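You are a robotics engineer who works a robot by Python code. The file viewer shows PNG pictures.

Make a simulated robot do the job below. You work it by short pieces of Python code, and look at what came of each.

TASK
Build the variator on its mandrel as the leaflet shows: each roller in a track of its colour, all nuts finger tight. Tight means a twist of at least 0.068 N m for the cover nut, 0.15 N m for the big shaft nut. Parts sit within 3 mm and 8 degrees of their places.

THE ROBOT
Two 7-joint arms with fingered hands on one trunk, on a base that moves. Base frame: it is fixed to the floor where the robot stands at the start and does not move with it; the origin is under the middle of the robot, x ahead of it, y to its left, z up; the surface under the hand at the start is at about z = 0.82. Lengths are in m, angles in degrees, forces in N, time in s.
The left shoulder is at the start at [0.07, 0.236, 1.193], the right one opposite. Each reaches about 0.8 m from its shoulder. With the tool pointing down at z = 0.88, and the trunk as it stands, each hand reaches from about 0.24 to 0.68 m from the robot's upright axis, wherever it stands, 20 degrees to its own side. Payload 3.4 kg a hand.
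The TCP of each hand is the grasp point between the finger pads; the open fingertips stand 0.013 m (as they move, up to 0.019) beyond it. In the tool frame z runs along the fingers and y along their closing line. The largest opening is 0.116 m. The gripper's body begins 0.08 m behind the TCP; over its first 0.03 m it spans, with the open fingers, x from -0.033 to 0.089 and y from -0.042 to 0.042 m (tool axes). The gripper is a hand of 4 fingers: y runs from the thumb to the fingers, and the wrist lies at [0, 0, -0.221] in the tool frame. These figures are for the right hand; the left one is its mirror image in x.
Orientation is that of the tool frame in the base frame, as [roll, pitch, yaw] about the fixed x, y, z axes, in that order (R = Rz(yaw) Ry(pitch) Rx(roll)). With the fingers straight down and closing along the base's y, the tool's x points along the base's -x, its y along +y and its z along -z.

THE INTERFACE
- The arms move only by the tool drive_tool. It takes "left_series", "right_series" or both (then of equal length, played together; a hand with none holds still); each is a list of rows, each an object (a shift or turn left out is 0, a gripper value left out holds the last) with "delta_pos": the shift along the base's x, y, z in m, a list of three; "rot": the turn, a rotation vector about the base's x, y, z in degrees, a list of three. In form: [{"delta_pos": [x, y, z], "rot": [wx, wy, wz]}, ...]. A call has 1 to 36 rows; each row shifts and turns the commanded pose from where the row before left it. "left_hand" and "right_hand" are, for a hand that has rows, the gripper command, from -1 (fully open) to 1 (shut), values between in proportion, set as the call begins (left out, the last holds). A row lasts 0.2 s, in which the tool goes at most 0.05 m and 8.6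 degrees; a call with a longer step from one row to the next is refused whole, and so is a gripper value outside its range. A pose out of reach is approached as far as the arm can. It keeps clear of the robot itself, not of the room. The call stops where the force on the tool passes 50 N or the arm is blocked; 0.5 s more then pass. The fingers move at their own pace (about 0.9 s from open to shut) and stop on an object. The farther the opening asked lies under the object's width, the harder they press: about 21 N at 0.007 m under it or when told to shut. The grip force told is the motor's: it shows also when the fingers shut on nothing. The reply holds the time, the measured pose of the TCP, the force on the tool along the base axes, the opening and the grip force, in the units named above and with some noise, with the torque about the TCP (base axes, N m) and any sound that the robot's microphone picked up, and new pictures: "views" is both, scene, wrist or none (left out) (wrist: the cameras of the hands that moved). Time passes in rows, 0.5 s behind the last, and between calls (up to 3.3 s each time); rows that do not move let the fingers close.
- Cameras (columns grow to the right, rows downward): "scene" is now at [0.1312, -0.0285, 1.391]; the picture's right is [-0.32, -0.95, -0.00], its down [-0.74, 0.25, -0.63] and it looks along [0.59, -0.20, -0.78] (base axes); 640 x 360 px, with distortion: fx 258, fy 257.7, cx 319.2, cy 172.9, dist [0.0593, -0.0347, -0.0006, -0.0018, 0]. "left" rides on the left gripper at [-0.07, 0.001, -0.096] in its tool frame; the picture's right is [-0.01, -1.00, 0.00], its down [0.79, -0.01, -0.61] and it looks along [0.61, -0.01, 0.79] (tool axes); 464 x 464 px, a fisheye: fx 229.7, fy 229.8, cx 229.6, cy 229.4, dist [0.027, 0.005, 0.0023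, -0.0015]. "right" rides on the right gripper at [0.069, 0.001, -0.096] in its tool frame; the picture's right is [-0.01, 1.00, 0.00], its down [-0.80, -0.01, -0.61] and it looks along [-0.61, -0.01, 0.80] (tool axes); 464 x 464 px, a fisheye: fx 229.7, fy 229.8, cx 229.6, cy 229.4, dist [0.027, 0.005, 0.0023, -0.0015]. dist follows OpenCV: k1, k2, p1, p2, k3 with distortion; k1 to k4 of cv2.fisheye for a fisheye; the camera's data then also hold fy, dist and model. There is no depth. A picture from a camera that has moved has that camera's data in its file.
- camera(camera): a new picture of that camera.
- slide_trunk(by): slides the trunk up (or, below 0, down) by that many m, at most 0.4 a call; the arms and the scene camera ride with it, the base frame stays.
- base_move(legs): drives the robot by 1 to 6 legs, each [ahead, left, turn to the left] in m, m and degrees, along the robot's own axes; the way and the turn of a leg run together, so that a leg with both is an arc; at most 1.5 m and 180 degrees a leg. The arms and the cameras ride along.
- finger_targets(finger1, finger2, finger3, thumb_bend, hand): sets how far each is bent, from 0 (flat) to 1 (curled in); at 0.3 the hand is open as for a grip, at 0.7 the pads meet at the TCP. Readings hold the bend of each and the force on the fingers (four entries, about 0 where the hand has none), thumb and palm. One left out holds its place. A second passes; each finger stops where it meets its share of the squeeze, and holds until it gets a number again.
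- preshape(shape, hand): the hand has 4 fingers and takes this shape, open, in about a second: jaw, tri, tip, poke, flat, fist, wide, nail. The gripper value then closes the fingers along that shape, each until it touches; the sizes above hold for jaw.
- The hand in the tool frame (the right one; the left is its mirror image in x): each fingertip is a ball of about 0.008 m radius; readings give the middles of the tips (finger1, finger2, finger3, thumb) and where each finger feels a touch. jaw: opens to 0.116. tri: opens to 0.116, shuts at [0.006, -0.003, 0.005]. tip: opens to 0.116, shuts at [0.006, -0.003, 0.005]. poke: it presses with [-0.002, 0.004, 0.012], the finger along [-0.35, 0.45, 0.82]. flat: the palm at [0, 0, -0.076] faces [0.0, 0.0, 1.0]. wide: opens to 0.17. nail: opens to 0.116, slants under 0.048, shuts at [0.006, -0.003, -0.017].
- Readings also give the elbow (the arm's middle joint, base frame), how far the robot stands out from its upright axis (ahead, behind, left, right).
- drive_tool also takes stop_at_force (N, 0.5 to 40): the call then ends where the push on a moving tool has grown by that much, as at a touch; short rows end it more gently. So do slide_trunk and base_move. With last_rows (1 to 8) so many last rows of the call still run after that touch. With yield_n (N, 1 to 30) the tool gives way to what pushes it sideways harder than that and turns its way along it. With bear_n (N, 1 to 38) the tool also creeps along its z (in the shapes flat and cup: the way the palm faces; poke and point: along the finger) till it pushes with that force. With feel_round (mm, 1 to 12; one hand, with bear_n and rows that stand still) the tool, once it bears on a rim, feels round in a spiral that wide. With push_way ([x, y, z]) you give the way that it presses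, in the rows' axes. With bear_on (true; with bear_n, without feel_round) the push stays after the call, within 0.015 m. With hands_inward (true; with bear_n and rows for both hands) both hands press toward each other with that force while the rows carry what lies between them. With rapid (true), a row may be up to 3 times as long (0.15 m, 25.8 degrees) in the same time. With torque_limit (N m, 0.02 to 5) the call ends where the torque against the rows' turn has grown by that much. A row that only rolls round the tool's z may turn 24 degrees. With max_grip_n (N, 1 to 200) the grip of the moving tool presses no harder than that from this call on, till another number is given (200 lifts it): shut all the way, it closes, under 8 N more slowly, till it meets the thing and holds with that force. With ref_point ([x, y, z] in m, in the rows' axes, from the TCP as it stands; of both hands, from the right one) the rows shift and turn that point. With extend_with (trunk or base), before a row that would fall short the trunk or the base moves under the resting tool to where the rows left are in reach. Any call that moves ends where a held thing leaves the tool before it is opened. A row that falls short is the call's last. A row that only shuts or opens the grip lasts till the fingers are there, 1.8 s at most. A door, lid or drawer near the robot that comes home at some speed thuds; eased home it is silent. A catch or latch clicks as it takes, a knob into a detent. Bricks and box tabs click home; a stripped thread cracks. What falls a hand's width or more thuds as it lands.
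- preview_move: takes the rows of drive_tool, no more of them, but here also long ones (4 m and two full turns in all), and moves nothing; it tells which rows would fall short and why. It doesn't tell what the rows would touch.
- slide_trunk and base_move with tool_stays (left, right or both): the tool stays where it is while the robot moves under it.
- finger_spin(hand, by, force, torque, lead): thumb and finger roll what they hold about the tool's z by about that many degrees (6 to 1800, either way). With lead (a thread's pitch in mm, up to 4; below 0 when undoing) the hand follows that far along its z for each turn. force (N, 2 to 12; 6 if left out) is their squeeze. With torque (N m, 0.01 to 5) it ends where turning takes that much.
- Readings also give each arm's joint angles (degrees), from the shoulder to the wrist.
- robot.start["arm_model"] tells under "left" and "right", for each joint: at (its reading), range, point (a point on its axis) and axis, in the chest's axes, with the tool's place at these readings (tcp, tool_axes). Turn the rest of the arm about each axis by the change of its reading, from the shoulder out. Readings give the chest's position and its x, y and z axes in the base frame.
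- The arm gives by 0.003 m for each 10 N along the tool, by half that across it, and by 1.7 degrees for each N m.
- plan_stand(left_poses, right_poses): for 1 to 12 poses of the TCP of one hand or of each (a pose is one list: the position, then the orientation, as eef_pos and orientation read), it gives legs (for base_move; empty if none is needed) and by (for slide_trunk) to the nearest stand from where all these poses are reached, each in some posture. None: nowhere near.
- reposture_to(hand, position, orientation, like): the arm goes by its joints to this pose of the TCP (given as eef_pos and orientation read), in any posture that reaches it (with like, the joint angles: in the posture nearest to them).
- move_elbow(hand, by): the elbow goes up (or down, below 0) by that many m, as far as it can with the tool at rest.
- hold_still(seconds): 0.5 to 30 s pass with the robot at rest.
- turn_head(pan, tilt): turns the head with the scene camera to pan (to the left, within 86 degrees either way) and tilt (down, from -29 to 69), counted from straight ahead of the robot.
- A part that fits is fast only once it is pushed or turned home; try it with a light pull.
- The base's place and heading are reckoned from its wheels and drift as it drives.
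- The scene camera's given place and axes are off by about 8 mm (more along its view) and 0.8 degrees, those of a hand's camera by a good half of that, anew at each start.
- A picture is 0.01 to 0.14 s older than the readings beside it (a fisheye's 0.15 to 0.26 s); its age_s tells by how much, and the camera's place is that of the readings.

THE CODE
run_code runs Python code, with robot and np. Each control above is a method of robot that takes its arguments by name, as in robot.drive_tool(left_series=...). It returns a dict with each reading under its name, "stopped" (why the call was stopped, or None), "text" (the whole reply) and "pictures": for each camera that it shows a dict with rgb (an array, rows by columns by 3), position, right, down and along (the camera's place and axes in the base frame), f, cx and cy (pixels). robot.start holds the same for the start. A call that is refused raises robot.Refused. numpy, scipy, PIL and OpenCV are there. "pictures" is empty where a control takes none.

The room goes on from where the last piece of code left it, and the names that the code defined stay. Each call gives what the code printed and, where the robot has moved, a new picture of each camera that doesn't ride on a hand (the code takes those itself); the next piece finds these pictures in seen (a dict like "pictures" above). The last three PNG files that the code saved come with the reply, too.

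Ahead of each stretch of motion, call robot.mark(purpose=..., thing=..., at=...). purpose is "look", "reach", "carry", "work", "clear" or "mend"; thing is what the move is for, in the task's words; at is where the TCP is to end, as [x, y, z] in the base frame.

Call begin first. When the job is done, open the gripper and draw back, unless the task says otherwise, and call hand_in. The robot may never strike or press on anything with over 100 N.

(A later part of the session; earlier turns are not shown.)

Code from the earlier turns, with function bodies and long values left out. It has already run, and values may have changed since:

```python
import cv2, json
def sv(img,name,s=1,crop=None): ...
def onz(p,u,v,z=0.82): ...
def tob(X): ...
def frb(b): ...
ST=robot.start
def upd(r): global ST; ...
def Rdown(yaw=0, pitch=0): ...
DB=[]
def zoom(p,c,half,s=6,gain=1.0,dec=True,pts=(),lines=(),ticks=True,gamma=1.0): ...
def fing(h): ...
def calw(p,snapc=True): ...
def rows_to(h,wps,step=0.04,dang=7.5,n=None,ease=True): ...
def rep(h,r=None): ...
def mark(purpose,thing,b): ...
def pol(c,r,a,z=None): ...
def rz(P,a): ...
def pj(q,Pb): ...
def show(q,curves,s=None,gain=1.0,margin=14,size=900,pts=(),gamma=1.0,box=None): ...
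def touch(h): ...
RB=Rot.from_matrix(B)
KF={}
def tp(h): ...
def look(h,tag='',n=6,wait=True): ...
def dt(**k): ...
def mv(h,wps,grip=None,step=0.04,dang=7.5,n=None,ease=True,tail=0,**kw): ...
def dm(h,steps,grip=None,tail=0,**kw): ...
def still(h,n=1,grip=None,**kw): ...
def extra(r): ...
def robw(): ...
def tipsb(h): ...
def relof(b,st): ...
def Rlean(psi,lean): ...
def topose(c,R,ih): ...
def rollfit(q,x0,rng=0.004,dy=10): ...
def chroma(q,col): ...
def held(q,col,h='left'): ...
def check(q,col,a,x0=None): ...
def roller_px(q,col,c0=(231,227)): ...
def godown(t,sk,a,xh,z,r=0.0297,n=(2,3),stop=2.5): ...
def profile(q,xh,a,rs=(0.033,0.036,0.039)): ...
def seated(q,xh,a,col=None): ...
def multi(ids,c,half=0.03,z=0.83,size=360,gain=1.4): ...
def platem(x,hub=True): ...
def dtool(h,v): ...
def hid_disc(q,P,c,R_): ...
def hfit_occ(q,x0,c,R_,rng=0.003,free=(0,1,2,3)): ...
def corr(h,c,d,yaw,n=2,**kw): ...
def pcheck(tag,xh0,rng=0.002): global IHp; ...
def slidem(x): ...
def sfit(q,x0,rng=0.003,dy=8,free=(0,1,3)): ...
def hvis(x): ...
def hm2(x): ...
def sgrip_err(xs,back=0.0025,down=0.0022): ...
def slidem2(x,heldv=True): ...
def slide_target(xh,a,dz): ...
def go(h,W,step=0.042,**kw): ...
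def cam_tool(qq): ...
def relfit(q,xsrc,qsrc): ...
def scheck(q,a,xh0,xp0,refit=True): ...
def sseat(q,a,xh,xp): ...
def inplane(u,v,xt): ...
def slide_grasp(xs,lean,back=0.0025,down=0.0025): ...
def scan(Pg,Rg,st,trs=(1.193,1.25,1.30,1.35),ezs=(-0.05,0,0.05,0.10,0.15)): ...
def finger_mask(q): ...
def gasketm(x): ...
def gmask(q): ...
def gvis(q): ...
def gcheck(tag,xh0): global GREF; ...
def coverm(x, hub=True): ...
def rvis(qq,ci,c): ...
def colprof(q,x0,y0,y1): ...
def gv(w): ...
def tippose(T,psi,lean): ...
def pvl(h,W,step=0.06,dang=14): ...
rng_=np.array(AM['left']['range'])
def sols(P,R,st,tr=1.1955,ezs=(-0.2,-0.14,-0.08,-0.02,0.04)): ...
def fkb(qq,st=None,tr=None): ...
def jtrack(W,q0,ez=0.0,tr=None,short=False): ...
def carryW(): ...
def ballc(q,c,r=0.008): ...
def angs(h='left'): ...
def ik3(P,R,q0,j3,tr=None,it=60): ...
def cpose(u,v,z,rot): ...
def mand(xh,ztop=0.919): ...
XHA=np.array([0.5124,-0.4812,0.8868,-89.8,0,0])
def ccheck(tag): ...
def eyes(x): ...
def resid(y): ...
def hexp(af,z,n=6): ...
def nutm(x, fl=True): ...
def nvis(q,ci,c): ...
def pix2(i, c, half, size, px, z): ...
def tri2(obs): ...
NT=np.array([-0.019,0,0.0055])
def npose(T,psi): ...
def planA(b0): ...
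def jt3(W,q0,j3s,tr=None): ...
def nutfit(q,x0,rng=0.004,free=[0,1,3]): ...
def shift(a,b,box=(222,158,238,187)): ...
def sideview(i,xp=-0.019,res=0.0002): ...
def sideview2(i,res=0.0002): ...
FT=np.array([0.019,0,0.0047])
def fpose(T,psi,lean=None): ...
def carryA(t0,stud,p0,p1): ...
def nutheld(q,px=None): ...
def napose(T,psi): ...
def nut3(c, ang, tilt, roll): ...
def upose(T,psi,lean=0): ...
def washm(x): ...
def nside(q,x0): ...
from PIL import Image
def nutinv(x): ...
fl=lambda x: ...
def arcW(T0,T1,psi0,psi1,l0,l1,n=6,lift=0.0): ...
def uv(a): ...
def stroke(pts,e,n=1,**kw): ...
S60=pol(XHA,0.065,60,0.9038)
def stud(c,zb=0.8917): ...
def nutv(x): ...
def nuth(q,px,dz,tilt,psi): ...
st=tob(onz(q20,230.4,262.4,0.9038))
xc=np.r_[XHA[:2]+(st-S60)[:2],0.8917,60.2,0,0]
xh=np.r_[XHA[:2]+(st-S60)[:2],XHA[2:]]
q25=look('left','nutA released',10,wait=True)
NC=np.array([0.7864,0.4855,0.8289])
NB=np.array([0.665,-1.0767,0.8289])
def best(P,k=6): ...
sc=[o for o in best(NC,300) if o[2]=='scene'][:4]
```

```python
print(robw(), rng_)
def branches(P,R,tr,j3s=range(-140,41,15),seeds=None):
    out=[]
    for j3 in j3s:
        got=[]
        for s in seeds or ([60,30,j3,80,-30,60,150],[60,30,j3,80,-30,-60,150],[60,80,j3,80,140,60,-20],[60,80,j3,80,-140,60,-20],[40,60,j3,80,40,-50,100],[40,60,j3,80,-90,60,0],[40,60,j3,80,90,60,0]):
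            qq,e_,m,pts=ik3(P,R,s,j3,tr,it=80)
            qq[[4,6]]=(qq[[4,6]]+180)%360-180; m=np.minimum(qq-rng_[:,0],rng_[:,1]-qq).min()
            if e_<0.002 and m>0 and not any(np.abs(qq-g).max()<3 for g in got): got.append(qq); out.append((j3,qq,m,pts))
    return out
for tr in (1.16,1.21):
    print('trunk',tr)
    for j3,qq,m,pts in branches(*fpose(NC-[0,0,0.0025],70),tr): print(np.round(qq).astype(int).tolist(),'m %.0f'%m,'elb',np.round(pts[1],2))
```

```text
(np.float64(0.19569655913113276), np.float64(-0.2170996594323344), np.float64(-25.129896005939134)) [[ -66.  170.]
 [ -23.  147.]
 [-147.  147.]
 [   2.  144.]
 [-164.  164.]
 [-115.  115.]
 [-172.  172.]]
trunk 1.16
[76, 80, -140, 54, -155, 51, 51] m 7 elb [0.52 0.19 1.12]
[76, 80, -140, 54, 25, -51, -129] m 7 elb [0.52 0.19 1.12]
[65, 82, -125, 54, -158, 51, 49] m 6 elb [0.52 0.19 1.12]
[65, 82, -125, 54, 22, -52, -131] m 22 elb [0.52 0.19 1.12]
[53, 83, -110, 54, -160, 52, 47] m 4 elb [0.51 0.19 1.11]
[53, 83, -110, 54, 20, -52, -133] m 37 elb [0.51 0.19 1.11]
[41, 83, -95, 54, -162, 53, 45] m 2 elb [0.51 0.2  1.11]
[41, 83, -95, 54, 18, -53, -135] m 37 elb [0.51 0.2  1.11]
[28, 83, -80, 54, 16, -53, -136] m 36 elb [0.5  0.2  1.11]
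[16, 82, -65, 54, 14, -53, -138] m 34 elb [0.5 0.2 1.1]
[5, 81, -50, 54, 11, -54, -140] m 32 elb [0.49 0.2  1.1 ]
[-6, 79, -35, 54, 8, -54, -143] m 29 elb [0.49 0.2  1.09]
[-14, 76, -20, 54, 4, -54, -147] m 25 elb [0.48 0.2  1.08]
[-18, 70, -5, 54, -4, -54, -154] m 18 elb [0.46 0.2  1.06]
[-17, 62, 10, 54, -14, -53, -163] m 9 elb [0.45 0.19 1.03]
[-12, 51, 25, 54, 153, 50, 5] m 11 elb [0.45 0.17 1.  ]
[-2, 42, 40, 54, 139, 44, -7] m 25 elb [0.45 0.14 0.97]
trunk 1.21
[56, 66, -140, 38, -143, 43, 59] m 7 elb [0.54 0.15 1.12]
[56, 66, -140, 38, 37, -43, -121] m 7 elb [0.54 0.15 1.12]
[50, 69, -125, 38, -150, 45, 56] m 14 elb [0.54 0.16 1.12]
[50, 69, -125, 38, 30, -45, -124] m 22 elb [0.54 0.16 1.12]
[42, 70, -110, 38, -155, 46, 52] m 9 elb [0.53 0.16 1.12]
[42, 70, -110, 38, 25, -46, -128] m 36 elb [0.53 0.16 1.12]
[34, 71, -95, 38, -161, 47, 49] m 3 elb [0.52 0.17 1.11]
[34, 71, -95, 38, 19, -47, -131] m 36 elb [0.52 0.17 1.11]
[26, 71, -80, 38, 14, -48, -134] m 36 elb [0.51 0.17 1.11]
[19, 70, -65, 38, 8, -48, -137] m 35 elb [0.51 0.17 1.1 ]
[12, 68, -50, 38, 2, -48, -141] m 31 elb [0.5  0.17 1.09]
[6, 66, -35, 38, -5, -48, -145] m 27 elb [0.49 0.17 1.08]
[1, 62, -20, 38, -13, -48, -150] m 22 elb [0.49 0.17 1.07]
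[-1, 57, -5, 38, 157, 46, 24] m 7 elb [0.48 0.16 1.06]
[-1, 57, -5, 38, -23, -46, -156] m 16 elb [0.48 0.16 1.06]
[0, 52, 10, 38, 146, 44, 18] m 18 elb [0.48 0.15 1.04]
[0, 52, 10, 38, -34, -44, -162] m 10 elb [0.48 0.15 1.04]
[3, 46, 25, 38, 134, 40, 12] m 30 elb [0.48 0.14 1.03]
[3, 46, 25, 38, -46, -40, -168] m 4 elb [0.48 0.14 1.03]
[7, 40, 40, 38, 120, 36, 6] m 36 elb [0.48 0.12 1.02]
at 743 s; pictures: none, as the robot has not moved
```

```python
OFFA=st-S60; S180=pol(XHA,0.065,180.2,0.9038)+OFFA; S300=pol(XHA,0.065,300.2,0.9038)+OFFA; print(S180,S300)
PC=[(S180+[0,0,0.024],250),([0.47,-0.42,0.94],255),([0.56,-0.32,0.93],268),([0.66,-0.18,0.90],295),([0.74,-0.02,0.89],325),([0.76,0.14,0.89],352),([0.765,0.28,0.89],378),([0.77,0.39,0.885],405),([0.78,0.46,0.865],425),(NC-[0,0,0.0025],430)]
W=[fpose(T,p) for T,p in PC]
for tr,j3s in ((1.19,[-100,-90,-60,-20,10]),(1.19,[-95,-95]),(1.22,[-100,-90,-60,-20,10])):
    print('trunk',tr); jt3(W,np.array(ST['left_joint angles']),j3s,tr)
```

```text
[ 0.4492 -0.4801  0.9038] [ 0.5469 -0.5361  0.9038]
trunk 1.19
[64, 36, -100, 117, -141, 5, 291] m -119 e 0.000 tcp [ 0.449 -0.481  0.947] wrist [ 0.522 -0.281  1.008] elb [0.61 0.   1.08]
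[59, 51, -96, 129, -143, 7, 289] m -117 e 0.000 tcp [ 0.47  -0.421  0.96 ] wrist [ 0.525 -0.215  1.02 ] elb [0.59 0.08 1.09]
[52, 75, -91, 132, -164, -5, 309] m -137 e 0.000 tcp [ 0.56  -0.321  0.95 ] wrist [ 0.567 -0.108  1.011] elb [0.54 0.17 1.13]
[29, 95, -80, 129, -107, -25, 257] m -85 e 0.000 tcp [ 0.66  -0.181  0.92 ] wrist [0.57  0.012 0.98 ] elb [0.48 0.22 1.19]
[3, 106, -67, 122, -81, -49, 253] m -81 e 0.000 tcp [ 0.741 -0.02   0.91 ] wrist [0.566 0.102 0.971] elb [0.48 0.21 1.24]
[-34, 119, -51, 116, -54, -75, 267] m -95 e 0.000 tcp [0.761 0.14  0.91 ] wrist [0.55  0.17  0.971] elb [0.54 0.16 1.27]
[-81, 141, -33, 108, -15, -91, 300] m -128 e 0.085 tcp [0.766 0.28  0.91 ] wrist [0.551 0.178 0.932] elb [0.59 0.11 1.22]
[-68, 117, -17, 96, 0, -70, 271] m -99 e 0.119 tcp [0.771 0.391 0.905] wrist [0.615 0.163 0.907] elb [0.53 0.18 1.2 ]
[-54, 92, -3, 69, 13, -56, 232] m -60 e 0.000 tcp [0.78  0.461 0.885] wrist [0.69  0.268 0.945] elb [0.5  0.21 1.17]
[-106, 116, 10, 46, 45, -41, 246] m -74 e 0.000 tcp [0.787 0.486 0.846] wrist [0.714 0.286 0.907] elb [0.56 0.14 1.13]
trunk 1.19
[59, 36, -95, 117, -122, 8, 269] m -97 e 0.000 tcp [ 0.449 -0.481  0.947] wrist [ 0.522 -0.281  1.008] elb [0.6  0.01 1.07]
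[58, 51, -95, 129, -141, 7, 287] m -115 e 0.000 tcp [ 0.47  -0.421  0.96 ] wrist [ 0.525 -0.215  1.02 ] elb [0.59 0.08 1.09]
[56, 75, -95, 132, -156, -6, 301] m -129 e 0.000 tcp [ 0.56  -0.321  0.95 ] wrist [ 0.567 -0.108  1.01 ] elb [0.54 0.17 1.13]
[45, 95, -95, 129, -109, -24, 258] m -86 e 0.000 tcp [ 0.66  -0.181  0.92 ] wrist [0.57  0.012 0.98 ] elb [0.48 0.22 1.18]
[37, 105, -95, 122, -86, -41, 252] m -80 e 0.000 tcp [ 0.741 -0.02   0.91 ] wrist [0.566 0.102 0.971] elb [0.45 0.23 1.22]
[29, 110, -95, 116, -66, -53, 254] m -82 e 0.000 tcp [0.761 0.14  0.91 ] wrist [0.55  0.17  0.971] elb [0.44 0.23 1.25]
[27, 110, -95, 108, -42, -56, 254] m -82 e 0.000 tcp [0.766 0.28  0.91 ] wrist [0.563 0.214 0.971] elb [0.44 0.23 1.25]
[35, 104, -95, 93, -11, -56, 241] m -69 e 0.000 tcp [0.771 0.391 0.905] wrist [0.62  0.24  0.965] elb [0.45 0.23 1.22]
[40, 90, -95, 69, 11, -56, 229] m -57 e 0.000 tcp [0.78  0.461 0.885] wrist [0.69  0.268 0.945] elb [0.49 0.21 1.17]
[37, 76, -95, 46, 18, -50, 228] m -56 e 0.000 tcp [0.787 0.486 0.846] wrist [0.714 0.286 0.907] elb [0.52 0.18 1.11]
trunk 1.22
[60, 34, -100, 113, -129, 3, 274] m -102 e 0.000 tcp [ 0.449 -0.481  0.947] wrist [ 0.522 -0.281  1.008] elb [0.6  0.   1.09]
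[54, 50, -96, 125, -140, 4, 282] m -110 e 0.000 tcp [ 0.47  -0.421  0.96 ] wrist [ 0.525 -0.215  1.02 ] elb [0.58 0.07 1.1 ]
[48, 73, -91, 128, -153, -8, 294] m -122 e 0.000 tcp [ 0.56  -0.321  0.95 ] wrist [ 0.567 -0.108  1.01 ] elb [0.54 0.16 1.15]
[26, 90, -80, 124, -109, -27, 256] m -84 e 0.000 tcp [ 0.66  -0.181  0.92 ] wrist [0.57  0.012 0.98 ] elb [0.49 0.21 1.2 ]
[2, 100, -67, 117, -83, -49, 252] m -80 e 0.000 tcp [ 0.741 -0.02   0.91 ] wrist [0.566 0.102 0.971] elb [0.48 0.21 1.24]
[-30, 110, -51, 111, -58, -70, 262] m -90 e 0.000 tcp [0.761 0.14  0.91 ] wrist [0.55  0.169 0.971] elb [0.52 0.19 1.27]
[-62, 119, -33, 103, -28, -78, 279] m -107 e 0.029 tcp [0.766 0.28  0.91 ] wrist [0.564 0.2   0.957] elb [0.6  0.1  1.24]
[-54, 97, -17, 88, -9, -63, 253] m -81 e 0.056 tcp [0.771 0.391 0.905] wrist [0.625 0.204 0.936] elb [0.55 0.17 1.23]
[-28, 71, -3, 62, -6, -55, 213] m -41 e 0.000 tcp [0.78  0.461 0.885] wrist [0.69  0.268 0.946] elb [0.45 0.21 1.13]
[4, 50, 10, 32, -39, -41, 200] m -28 e 0.000 tcp [0.787 0.486 0.846] wrist [0.714 0.286 0.907] elb [0.49 0.15 1.05]
at 743 s; pictures: none, as the robot has not moved
```

```python
for nm,S,psi in (('180',S180,250),('180',S180,262),('300',S300,240),('300',S300,252)):
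  for tr in (1.21,1.28):
    print(nm,psi,'trunk',tr)
    for j3 in (-120,-95,-70,-45):
        qq,e_,m,pts=ik3(*fpose(S+[0,0,0.005],psi),[50,40,j3,100,-100,-20,-110],j3,tr,it=120)
        qq[[4,6]]=(qq[[4,6]]+180)%360-180
        if qq[4]>0: qq[4]-=180; qq[5]*=-1; qq[6]=(qq[6]+360)%360-180
        print('   ',np.round(qq).astype(int).tolist(),'e %.3f'%e_,'elb',np.round(pts[1],2))
for S,psi in ((st,-120),(S180,0),(S300,120)):
    qq,e_,m,pts=ik3(*npose(S+[0,0,-0.002],psi),[85,10,-120,100,-100,55,psi+40],-115,1.264,it=120); print(psi,np.round(qq).astype(int).tolist(),'e %.3f'%e_,'elb',np.round(pts[1],2))
```

```text
180 250 trunk 1.21
    [77, 28, -120, 112, -81, -14, -122] e 0.000 elb [ 0.62 -0.04  1.14]
    [54, 35, -95, 112, -101, 5, -117] e 0.000 elb [0.59 0.01 1.07]
    [30, 32, -70, 112, -101, 23, -132] e 0.000 elb [0.53 0.02 1.  ]
    [7, 18, -45, 112, -110, 45, -143] e 0.000 elb [0.43 0.01 0.95]
180 250 trunk 1.28
    [67, 25, -120, 99, -104, -17, -106] e 0.000 elb [ 0.61 -0.05  1.16]
    [45, 31, -95, 99, -27, 7, 160] e 0.000 elb [ 0.57 -0.    1.1 ]
    [24, 28, -70, 99, -83, 22, -159] e 0.000 elb [0.5  0.02 1.05]
    [4, 16, -45, 99, -101, 42, -160] e 0.000 elb [0.42 0.   1.01]
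180 262 trunk 1.21
    [74, 28, -120, 118, -44, -28, -159] e 0.000 elb [ 0.62 -0.04  1.13]
    [49, 35, -95, 118, -13, -17, 152] e 0.000 elb [0.58 0.01 1.05]
    [23, 32, -70, 118, -147, 21, -90] e 0.000 elb [0.51 0.03 0.99]
    [-2, 17, -45, 118, -131, 38, -129] e 0.000 elb [0.39 0.02 0.94]
180 262 trunk 1.28
    [63, 25, -120, 105, -63, -26, -147] e 0.000 elb [ 0.6  -0.04  1.15]
    [40, 31, -95, 105, -44, -10, 176] e 0.000 elb [0.55 0.01 1.09]
    [18, 29, -70, 105, -130, 12, -115] e 0.000 elb [0.48 0.03 1.04]
    [-4, 16, -45, 105, -117, 31, -148] e 0.000 elb [0.38 0.02 1.01]
300 240 trunk 1.21
    [81, 15, -120, 76, -158, -33, -37] e 0.000 elb [ 0.62 -0.1   1.16]
    [65, 20, -95, 76, -22, 33, 171] e 0.000 elb [ 0.6  -0.07  1.09]
    [48, 18, -70, 76, -57, 43, -171] e 0.000 elb [ 0.57 -0.06  1.04]
    [32, 9, -45, 76, -84, 58, -164] e 0.000 elb [ 0.51 -0.08  0.99]
300 240 trunk 1.28
    [71, 10, -120, 62, -159, -39, -41] e 0.000 elb [ 0.6  -0.12  1.18]
    [57, 14, -95, 62, -18, 39, 159] e 0.000 elb [ 0.58 -0.09  1.13]
    [43, 12, -70, 62, -52, 46, 174] e 0.000 elb [ 0.55 -0.08  1.09]
    [30, 4, -45, 62, -80, 58, -179] e 0.000 elb [ 0.5  -0.1   1.05]
300 252 trunk 1.21
    [81, 20, -120, 88, -128, -19, -65] e 0.000 elb [ 0.62 -0.08  1.16]
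    [62, 25, -95, 88, -26, 14, 176] e 0.000 elb [ 0.6  -0.05  1.09]
    [43, 23, -70, 88, -73, 27, -153] e 0.000 elb [ 0.56 -0.04  1.02]
    [25, 12, -45, 88, -97, 46, -151] e 0.000 elb [ 0.49 -0.05  0.97]
300 252 trunk 1.28
    [71, 15, -120, 75, -134, -24, -64] e 0.000 elb [ 0.6  -0.1   1.18]
    [54, 20, -95, 75, -12, 20, 155] e 0.000 elb [ 0.58 -0.06  1.12]
    [37, 18, -70, 75, -60, 28, -176] e 0.000 elb [ 0.54 -0.05  1.07]
    [22, 8, -45, 75, -88, 44, -168] e 0.000 elb [ 0.48 -0.07  1.03]
-120 [91, 8, -115, 91, -89, 65, -103] e 0.000 elb [ 0.61 -0.14  1.26]
0 [90, -15, -115, 81, -86, 65, 31] e 0.000 elb [ 0.55 -0.23  1.25]
120 [79, -30, -115, 27, -77, 73, 112] e 0.000 elb [ 0.49 -0.27  1.21]
at 743 s; pictures: none, as the robot has not moved
```

```python
b,R=tp('left'); F=b+(RB*R).apply(FT)
Pf,Rf=npose(st+[0,0,0.016],-120); print(Pf)
Pu=np.r_[Pf[:2],0.962]
W=[fpose(F+[0.004,0.004,0.022],213,-72),fpose([0.552,-0.415,0.945],190,-58),fpose([0.553,-0.412,0.952],160,-38),fpose([0.553,-0.41,0.955],130,-18),(Pu,Rdown(100))]
jt3(W,np.array(ST['left_joint angles']),[-90,-115])
rows=rows_to('left',W,0.02,8.0); print(len(rows))
n=11; roll=[{'delta_pos':[0,0,0],'rot':[0,0,-215/n]}]*n
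dn=[{'delta_pos':[0,0,float((Pf[2]-Pu[2])*k)],'rot':[0,0,-5*k]} for k in (0.4,0.35,0.18,0.07)]
allr=rows+roll+dn; print(len(allr))
r=robot.preview_move(left_series=allr[:36]); print(r['text'])
```

```text
[ 0.5562 -0.4072  0.9253]
[61, 23, -90, 63, -32, 73, 162] m 10 e 0.000 tcp [ 0.55  -0.42   0.948] wrist [ 0.727 -0.306  1.016] elb [ 0.6  -0.06  1.14]
[72, 10, -96, 51, -42, 90, 159] m 13 e 0.000 tcp [ 0.546 -0.416  0.964] wrist [ 0.731 -0.383  1.081] elb [ 0.6  -0.13  1.18]
[82, 0, -102, 54, -57, 96, 147] m 19 e 0.000 tcp [ 0.542 -0.408  0.967] wrist [ 0.67  -0.455  1.142] elb [ 0.59 -0.17  1.22]
[92, 3, -109, 78, -70, 85, 136] m 26 e 0.000 tcp [ 0.542 -0.397  0.965] wrist [ 0.586 -0.45   1.176] elb [ 0.6  -0.16  1.26]
[100, 9, -115, 95, -81, 66, 117] m 32 e 0.000 tcp [ 0.556 -0.407  0.962] wrist [ 0.556 -0.407  1.183] elb [ 0.61 -0.13  1.3 ]
19
34
every row is in reach
left fingertips at the last pose, as now bent (base frame): [[0.439, -0.548, 0.919], [0.465, -0.521, 0.919], [0.439, -0.496, 0.919], [0.413, -0.524, 0.919]]
at 743 s; pictures: scene
```

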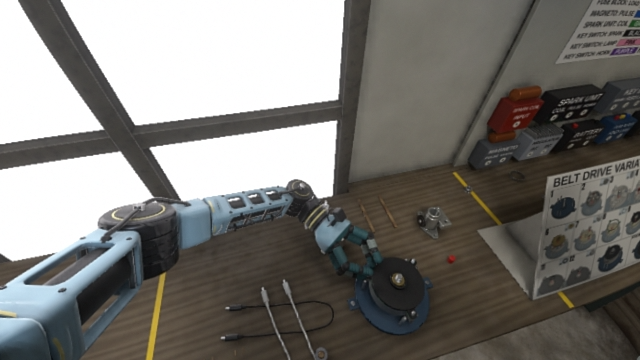

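```python
mark('reach','cover nut',npose(st+[0,0,-0.001],-120)[0])
r=dt(left_series=allr+[{'delta_pos':[0,0,0]}],left_hand=gv(0.017)); rep('left',r); extra(r); KF.clear()
q26=look('left','upright over nutA',8,wait=True); rep('left'); print(tipsb('left'))
xn=np.r_[st[:2],0.9038,125,0,0]
Image.fromarray(np.hstack([show(q26,coverm(xc)+mand(xh,0.9207),gain=1.8,margin=4,size=800),show(q26,nutm(xn),gain=1.2,margin=10,size=800)])).save('c.png')
```

```text
left t=749.9 at [ 0.5562 -0.4072  0.9253] yaw -120.0 tilt [-0. -0.] F [ 0.6 -0.4  0.1] M [0.04 0.   0.01] w 0.0169 g 0.0 j [  88   11 -108   94  -94   72 -101]
  >> stops so far: 1
left t=750.4 at [ 0.5555 -0.4063  0.9261] yaw -120.3 tilt [0.2 0.2] F [ 0.  -0.8 -0.1] M [-0.03 -0.01  0.  ] w 0.0169 g 0.1 j [  88   11 -108   94  -94   72 -101]
[[ 0.56   -0.4308  0.9218]
 [ 0.5799 -0.398   0.9222]
 [ 0.5507 -0.381   0.921 ]
 [ 0.5313 -0.414   0.921 ]]
at 750 s; pictures: scene, c.png
```

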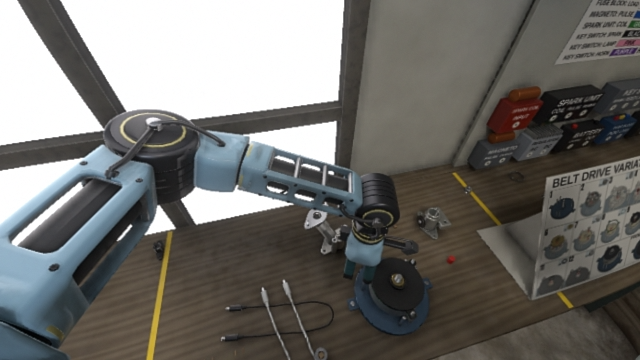

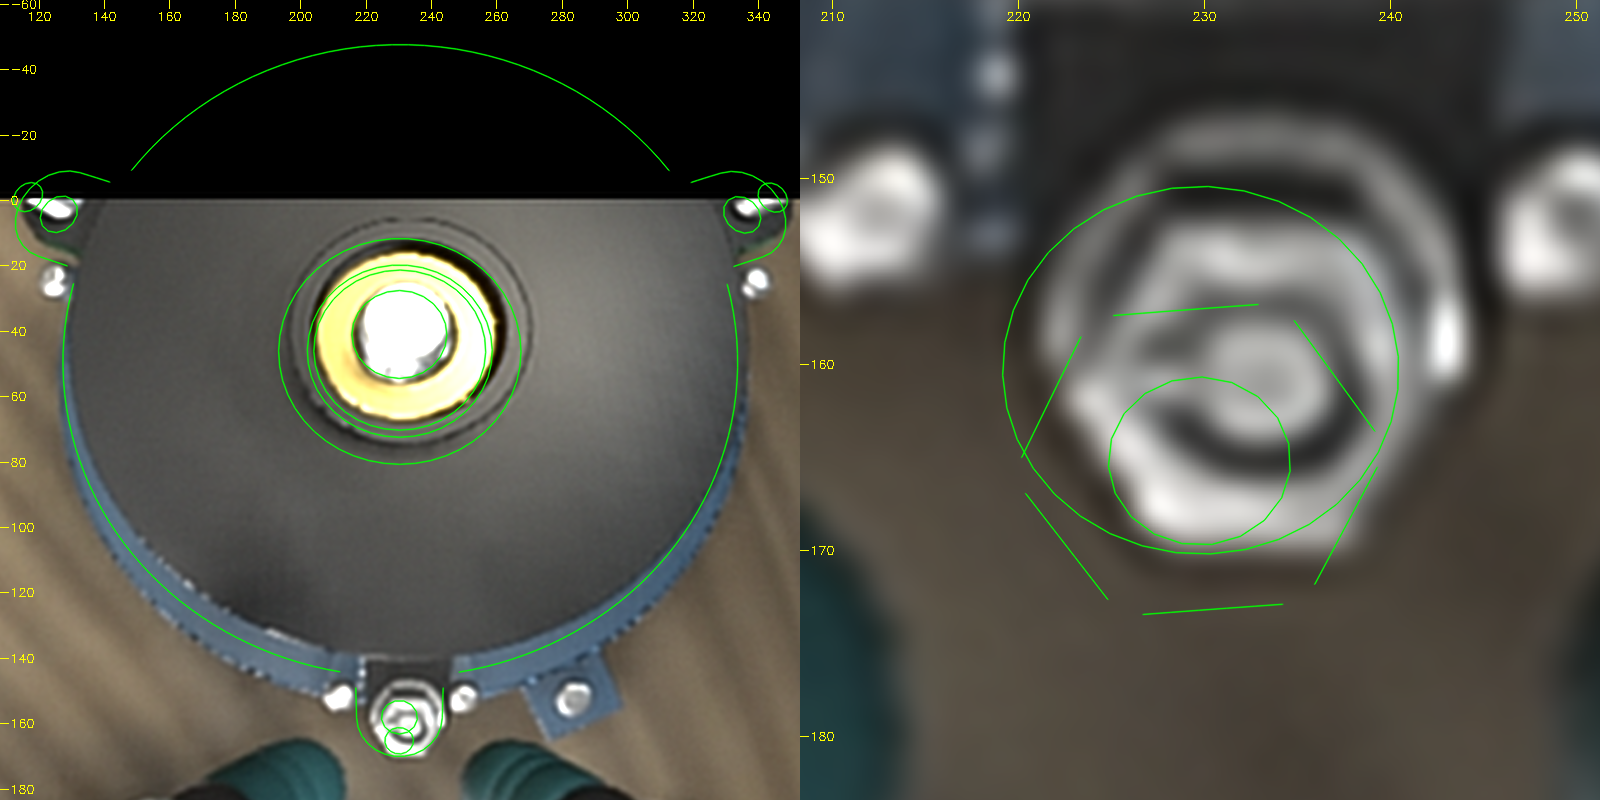

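```python
xn=nutfit(q26,np.r_[tob(onz(q26,232.6,161.2,0.9040)),240,0,0],0.001); print(xn[:3]-st)
Pn,Rn=npose(np.r_[xn[:2],0.9018],-120); b,R=tp('left'); d=Pn-b
r=dm('left',[(d*[0.6,0.6,0.3],0.2,1),(d*[0.4,0.4,0.4],0.1,1),(d*[0,0,0.22],0,1),(d*[0,0,0.08],0,1)],tail=1,stop_at_force=5)
q27=look('left','tips beside nutA',8,wait=True); b,R=tp('left'); Np=b+(RB*R).apply(NT)
xn2=nutfit(q27,xn,0.002); print('NT',Np,'nut-NT along/side',np.round([(xn2[:3]-Np)@uv(240)*1e3,(xn2[:3]-Np)@uv(330)*1e3],1)); fing('left')
balls=[b+(RB*R).apply([-0.019,s*0.0165,0.0052]) for s in (1,-1)]
Image.fromarray(show(q27,nutm(xn2)+[ballc(q27,c,0.0075) for c in balls],gain=1.2,margin=4,size=900)).save('c.png')
```

```text
fit [0.5441, -0.4246, 0.904, 240.2092, 0.0, 0.0] n 55 med px 0.48 sd [0.13, 0.14, 4.29]
[-0.0026 -0.001   0.0002]
left t=751.8 at [ 0.5536 -0.4082  0.9073] yaw -120.0 tilt [0.2 0.2] F [ 0.8 -0.1  1.5] M [0.04 0.02 0.03] w 0.0169 g 0.0 j [  86   10 -110   92  -96   70 -101]
  >> stops so far: 1
fit [0.5444, -0.4253, 0.904, 238.2007, 0.0, 0.0] n 56 med px 0.47 sd [0.11, 0.14, 3.14]
NT [ 0.5441 -0.4244  0.901 ] nut-NT along/side [0.6 0.7]
left tip w 0.0169 bend [0.64, 0.64, 0.64, 0.65] tips [[-0.0189, 0.0163, 0.0042], [0.0194, 0.0169, 0.004], [0.0194, -0.0169, 0.0051], [-0.0189, -0.017, 0.005]] ff [0.1, 0.0, 0.0, 0.0, 0.0, 0.0]
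at 752 s; pictures: scene, c.png
```

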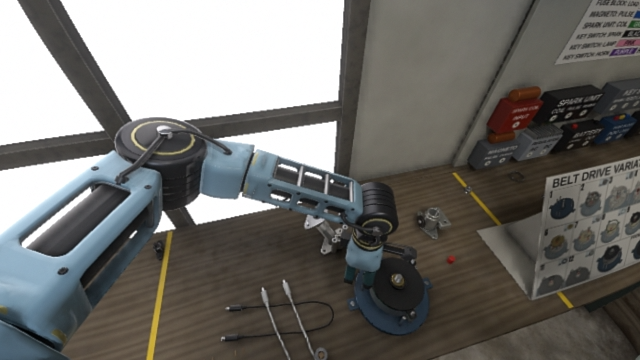

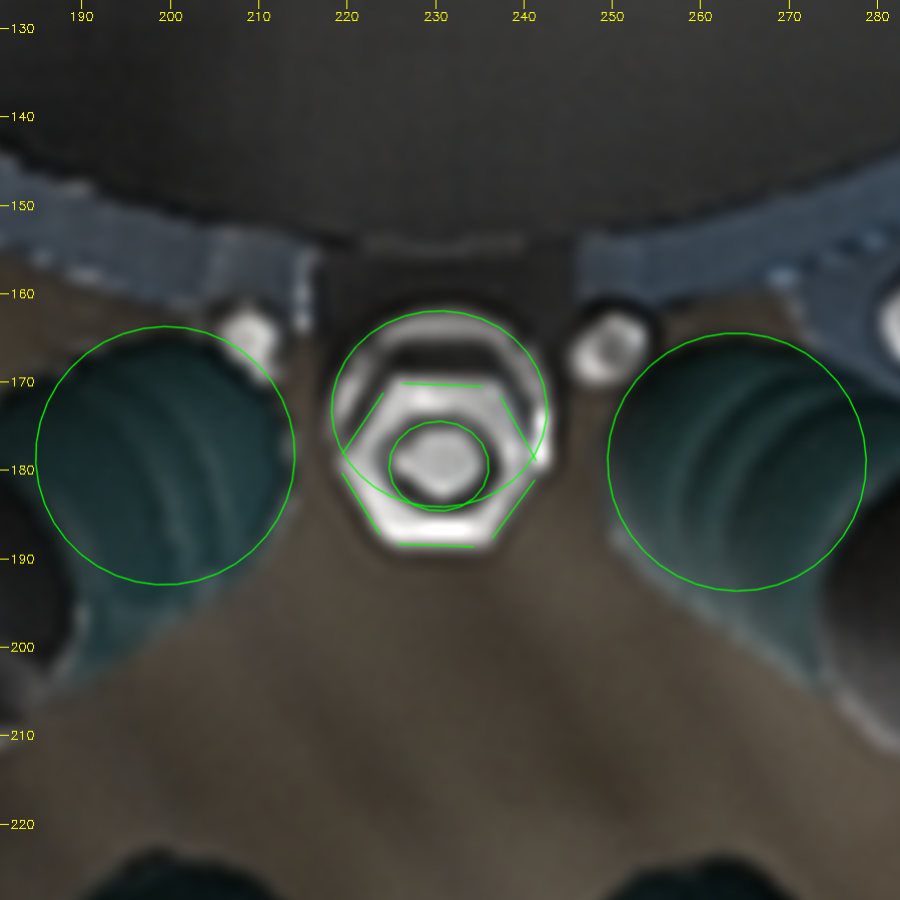

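```python
mark('work','cover nut',tp('left')[0])
r=upd(robot.finger_spin(hand='left',by=22,force=4,torque=0.08)); print('\n'.join(l for l in r['text'].split('\n') if not l.startswith('right'))); KF.clear()
q28=look('left','spin test',8,wait=False); rep('left')
Image.fromarray(np.hstack([zoom(x,(231,180),36,10,1.2) for x in (q27,q28)])).save('c.png')
```

```text
t: 762.3
left_eef_pos: [0.4375, -0.5229, 0.907]
left_orientation: [179.9, -0.2, 26.5]
left_contact_force: [0.8, 0.5, 0.0]
left_mean force: [0.41, 0.38, 0.13]
left_moment: [-0.02, 0.02, -0.01]
left_width: 0.0001
left_gripper_force: 4.0
left_shape: tip
left_bend: [0.64, 0.71, 0.71, 0.7]
left_finger forces: [4.6, 0.1, 0.0, 0.0, 4.8, 0.0]
left_fingertips: [[-0.0189, 0.0163, 0.0042], [0.0192, 0.0069, 0.0042], [0.0185, -0.0062, 0.0035], [-0.0181, -0.0056, 0.005]]
left_touch: [[-0.0187, 0.0112, 0.0041], -, -, [-0.0191, -0.0002, 0.0044]]
left_joint angles: [85.9, 9.6, -109.8, 91.8, -95.3, 69.8, -121.6]
left_elbow: [0.5601, -0.2662, 1.2361]
trunk travel left (down, up): [-0.773, 0.167]
robot x, y, heading: [0.1304, -0.2565, -38.1]
stands out: [0.461, 0.263, 0.317, 0.575]
chest position: [0.1342, -0.2594, 1.266]
chest axes: [[0.7888, -0.6146, -0.002], [0.6146, 0.7888, 0.0013], [0.0007, -0.0022, 1.0]]
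head pan, tilt: [10.1, 45.0]
stops so far: 1
fingers rolled: 5.0
strokes: 1
stopped: the grip shut on nothing
left t=762.3 at [ 0.5549 -0.408   0.9071] yaw -140.5 tilt [0.3 0.1] F [0.6 0.7 0. ] M [-0.02  0.01 -0.01] w 0.0001 g 4.0 j [  86   10 -110   92  -95   70 -122] STOP: the grip shut on nothing
at 762 s; pictures: scene, c.png
```

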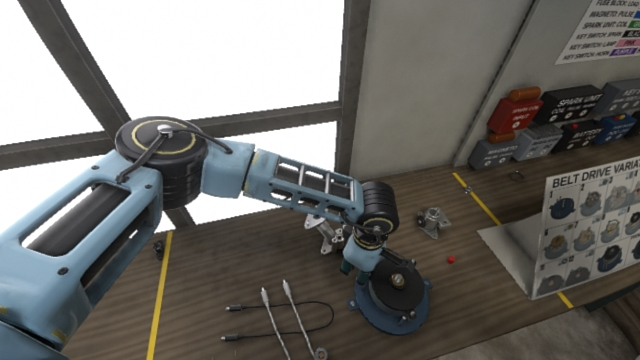

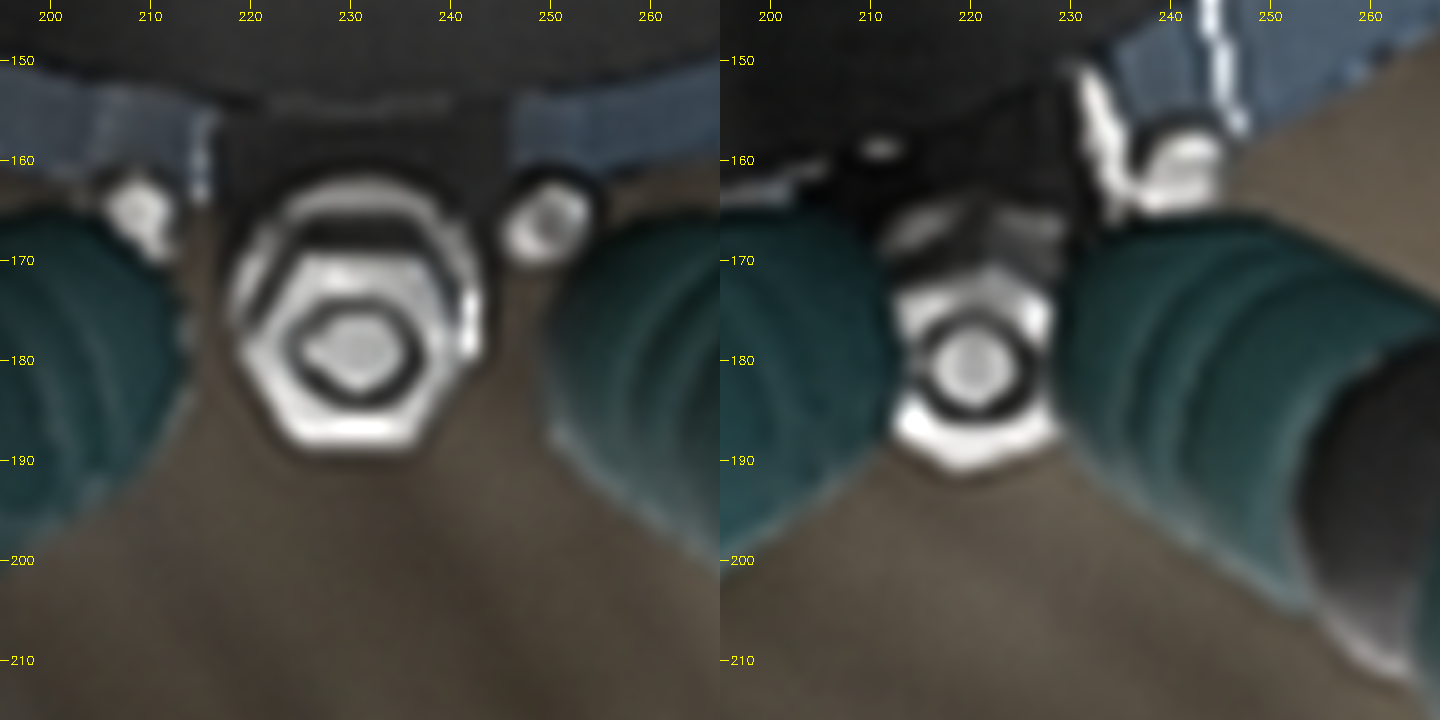

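```python
xq=nutfit(q28,np.r_[tob(onz(q28,220.3,180.6,0.9040)),250,0,0],0.001)
NA1=np.r_[(xn2[:2]+xq[:2])/2,0.904]; print(NA1)
W=[npose(np.r_[NA1[:2],0.9015],-120)]
r=still('left',1,grip=gv(0.022),max_grip_n=200)
r=mv('left',W,step=0.004,dang=7.5)
r=still('left',1,grip=gv(0.011)); fing('left')
def nutrel(q,x0,psi,z):
    x=nutfit(q,np.r_[x0[:2],z,x0[3:]],0.002); b,R=tp('left'); Np=b+(RB*R).apply(NT); d=x[:3]-Np
    print('NT',Np,'nut-NT along/side',np.round([d@uv(psi)*1e3,d@uv(psi+90)*1e3],1),'flat',round(x[3]%60,1)); return x,d
q29=look('left','centred nutA',8,wait=False); x29,d=nutrel(q29,np.r_[NA1,xq[3:]],240,0.904)
Image.fromarray(show(q29,nutm(x29),gain=1.2,margin=20,size=800)).save('c.png')
```

```text
fit [0.5438, -0.4237, 0.904, 245.5147, 0.0, 0.0] n 53 med px 0.46 sd [0.18, 0.19, 5.17]
[ 0.5441 -0.4245  0.904 ]
left t=763.5 at [ 0.5549 -0.408   0.9071] yaw -140.5 tilt [0.3 0.1] F [ 0.3  0.9 -0.8] M [ 0.    0.   -0.01] w 0.0211 g 0.1 j [  86   10 -110   92  -95   70 -122]
  >> stops so far: 1
left t=764.8 at [ 0.5536 -0.408   0.907 ] yaw -120.0 tilt [ 0. -0.] F [ 0.2 -0.   0.2] M [ 0.01 -0.02  0.06] w 0.0209 g 0.1 j [  85   10 -109   92  -96   70 -102]
  >> stops so far: 1
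left t=765.6 at [ 0.5536 -0.408   0.907 ] yaw -120.0 tilt [ 0. -0.] F [ 0.4  0.8 -0.4] M [ 0.    0.02 -0.01] w 0.0118 g 0.2 j [  85   10 -109   92  -96   70 -102]
  >> stops so far: 1
left tip w 0.0118 bend [0.67, 0.67, 0.67, 0.66] tips [[-0.019, 0.0131, 0.0038], [0.0186, 0.0132, 0.0038], [0.0189, -0.012, 0.0042], [-0.0194, -0.014, 0.0036]] ff [0.1, 0.0, 0.1, 0.0, 0.6, 0.0]
fit [0.5447, -0.425, 0.904, 262.4813, 0.0, 0.0] n 50 med px 0.27 sd [0.12, 0.11, 3.44]
NT [ 0.5443 -0.4254  0.9018] nut-NT along/side [-0.6  0.1] flat 22.5
at 766 s; pictures: scene, c.png
```

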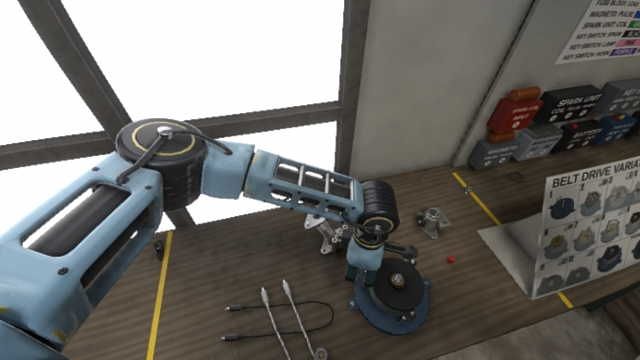

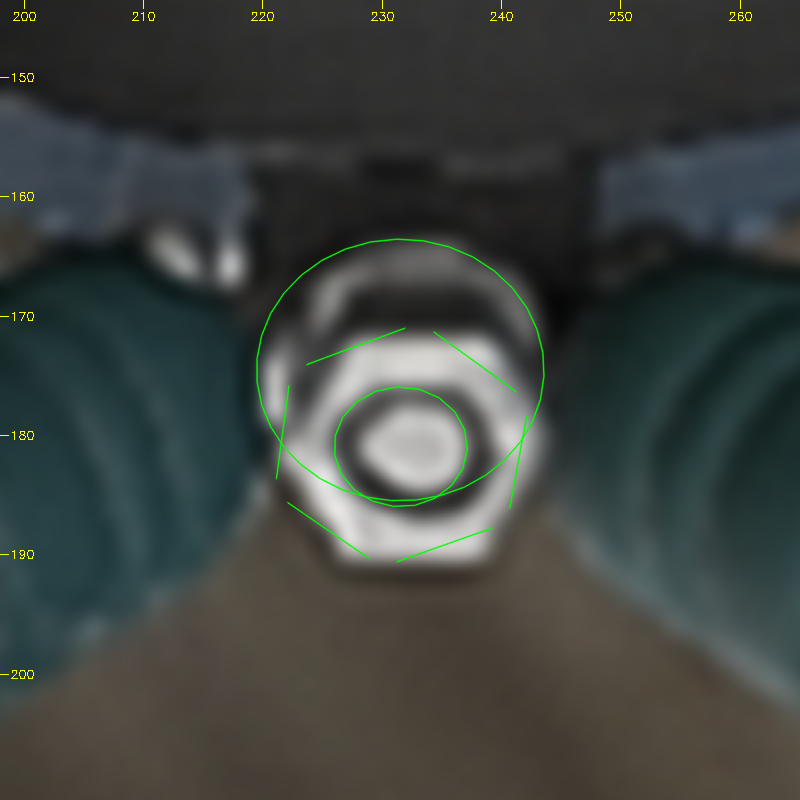

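```python
CYC=np.array([(-4.5,0),(-3.8,-2.5),(-1.4,-2.1),(1.4,-2.1),(3.8,-2.5),(4.5,0),(3.8,2.5),(1.4,2.1),(-1.4,2.1),(-3.8,2.5)])*1e-3
def orbit(pts,psi,dz=0,**kw):
    p_,s_=uv(psi),uv(psi+90); P=np.array([a*p_+b*s_ for a,b in pts]); n=len(P)-1
    return dm('left',[(d+[0,0,dz/n],0,1) for d in np.diff(P,axis=0)],**kw)
Z=np.zeros((1,2))
mark('work','cover nut',tp('left')[0])
r=orbit(np.vstack([Z,CYC[:3],[(0,-0.0021)]]),240,stop_at_force=12); fing('left'); angs()
q30=look('left','half stroke',6,wait=False)
Image.fromarray(np.hstack([zoom(x,(231,180),30,12,1.2) for x in (q29,q30)])).save('c.png')
```

```text
left t=767.0 at [ 0.552  -0.4079  0.9073] yaw -120.1 tilt [ 0. -0.] F [ 0.2  0.1 -0.5] M [0.   0.02 0.01] w 0.0124 g 0.1 j [  85   10 -109   92  -96   70 -101]
  >> stops so far: 1
left tip w 0.0124 bend [0.66, 0.66, 0.66, 0.66] tips [[-0.0186, 0.0141, 0.0043], [0.0188, 0.0143, 0.0037], [0.0191, -0.0122, 0.0052], [-0.0189, -0.012, 0.0047]] ff [0.4, 0.0, 0.0, 0.0, 0.1, 0.1]
contact offsets (bench), angle under equator, place [([-5.4, 5.4, -2.1], 15.4, [0.5494, -0.4257, 0.9009])]
at 767 s; pictures: scene, c.png
```

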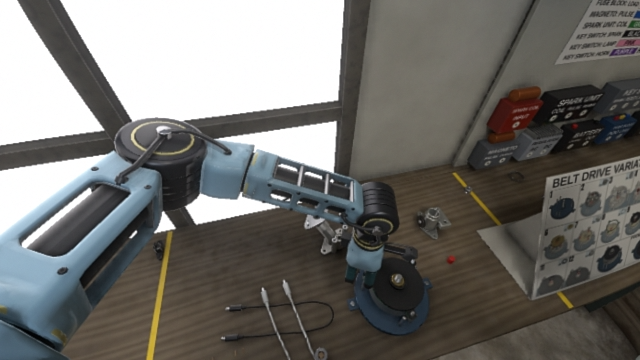

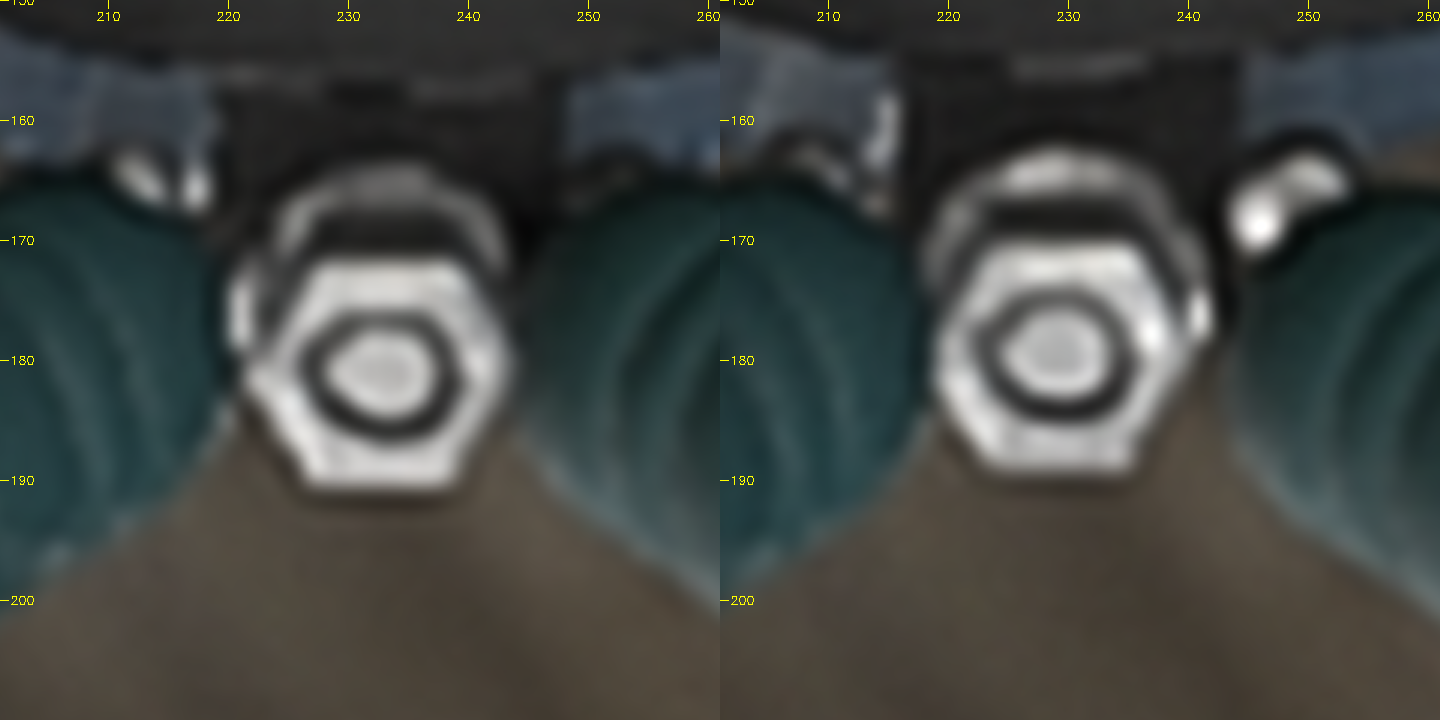

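```python
r=dm('left',[(0.0018*uv(330)+0.0006*uv(240),0,1),([0,0,0],0,3)],grip=1.0,max_grip_n=4); fing('left'); angs()
q31=look('left','pinched on stud',6,wait=False)
def twist(a,n,dz=0,c=None,**kw):
    b,R=tp('left'); c=b+(RB*R).apply(NT) if c is None else np.asarray(c); arm=b-c; arm[2]=0
    return dm('left',[(rz(arm,a*(k+1)/n)-rz(arm,a*k/n)+[0,0,dz/n],a/n,1) for k in range(n)],**kw)
r=twist(-20,5,tail=2); fing('left'); angs(); touch('left')
q32=look('left','twisted 20',6,wait=False)
Image.fromarray(np.hstack([zoom(x,(231,180),30,10,1.2) for x in (q30,q31,q32)])).save('c.png')
```

```text
left t=768.5 at [ 0.5535 -0.4096  0.9077] yaw -120.1 tilt [ 0.1 -0. ] F [-1.1  0.   0.8] M [-0.02  0.03  0.  ] w 0.0039 g 3.6 j [  85   10 -109   92  -96   70 -101]
  >> stops so far: 1
left tip w 0.0039 bend [0.67, 0.71, 0.71, 0.68] tips [[-0.0188, 0.0133, 0.0045], [0.0198, 0.0077, 0.0042], [0.0191, -0.0062, 0.0037], [-0.0192, -0.0104, 0.0044]] ff [2.5, 0.0, 0.1, 0.1, 3.9, 0.0]
contact offsets (bench), angle under equator, place [([-4.7, 4.8, -1.3], 11.0, [0.5508, -0.4277, 0.9019]), ([5.5, -0.5, -1.8], 18.1, [0.5403, -0.4215, 0.9015])]
left t=770.1 at [ 0.5584 -0.4139  0.9079] yaw -140.2 tilt [ 0. -0.] F [-0.9  0.4  0.9] M [-0.03 -0.01  0.01] w 0.0051 g 3.5 j [  86    9 -109   90  -95   70 -122]
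  >> stops so far: 1
left tip w 0.0051 bend [0.67, 0.71, 0.71, 0.68] tips [[-0.0183, 0.0124, 0.0044], [0.0198, 0.0077, 0.0042], [0.0191, -0.0062, 0.0037], [-0.0188, -0.0101, 0.0035]] ff [2.2, 0.1, 0.0, 0.0, 3.1, 0.0]
contact offsets (bench), angle under equator, place [([-3.5, 5.6, -0.9], 7.7, [0.5487, -0.4295, 0.9026]), ([3.9, -4.2, -2.3], 21.9, [0.5414, -0.4223, 0.9021])]
touch [[-0.0174, 0.0058, 0.0053], None, None, [-0.0185, -0.0044, 0.0058]] meanF [-0.77  0.18  0.35]
at 770 s; pictures: scene, c.png
```

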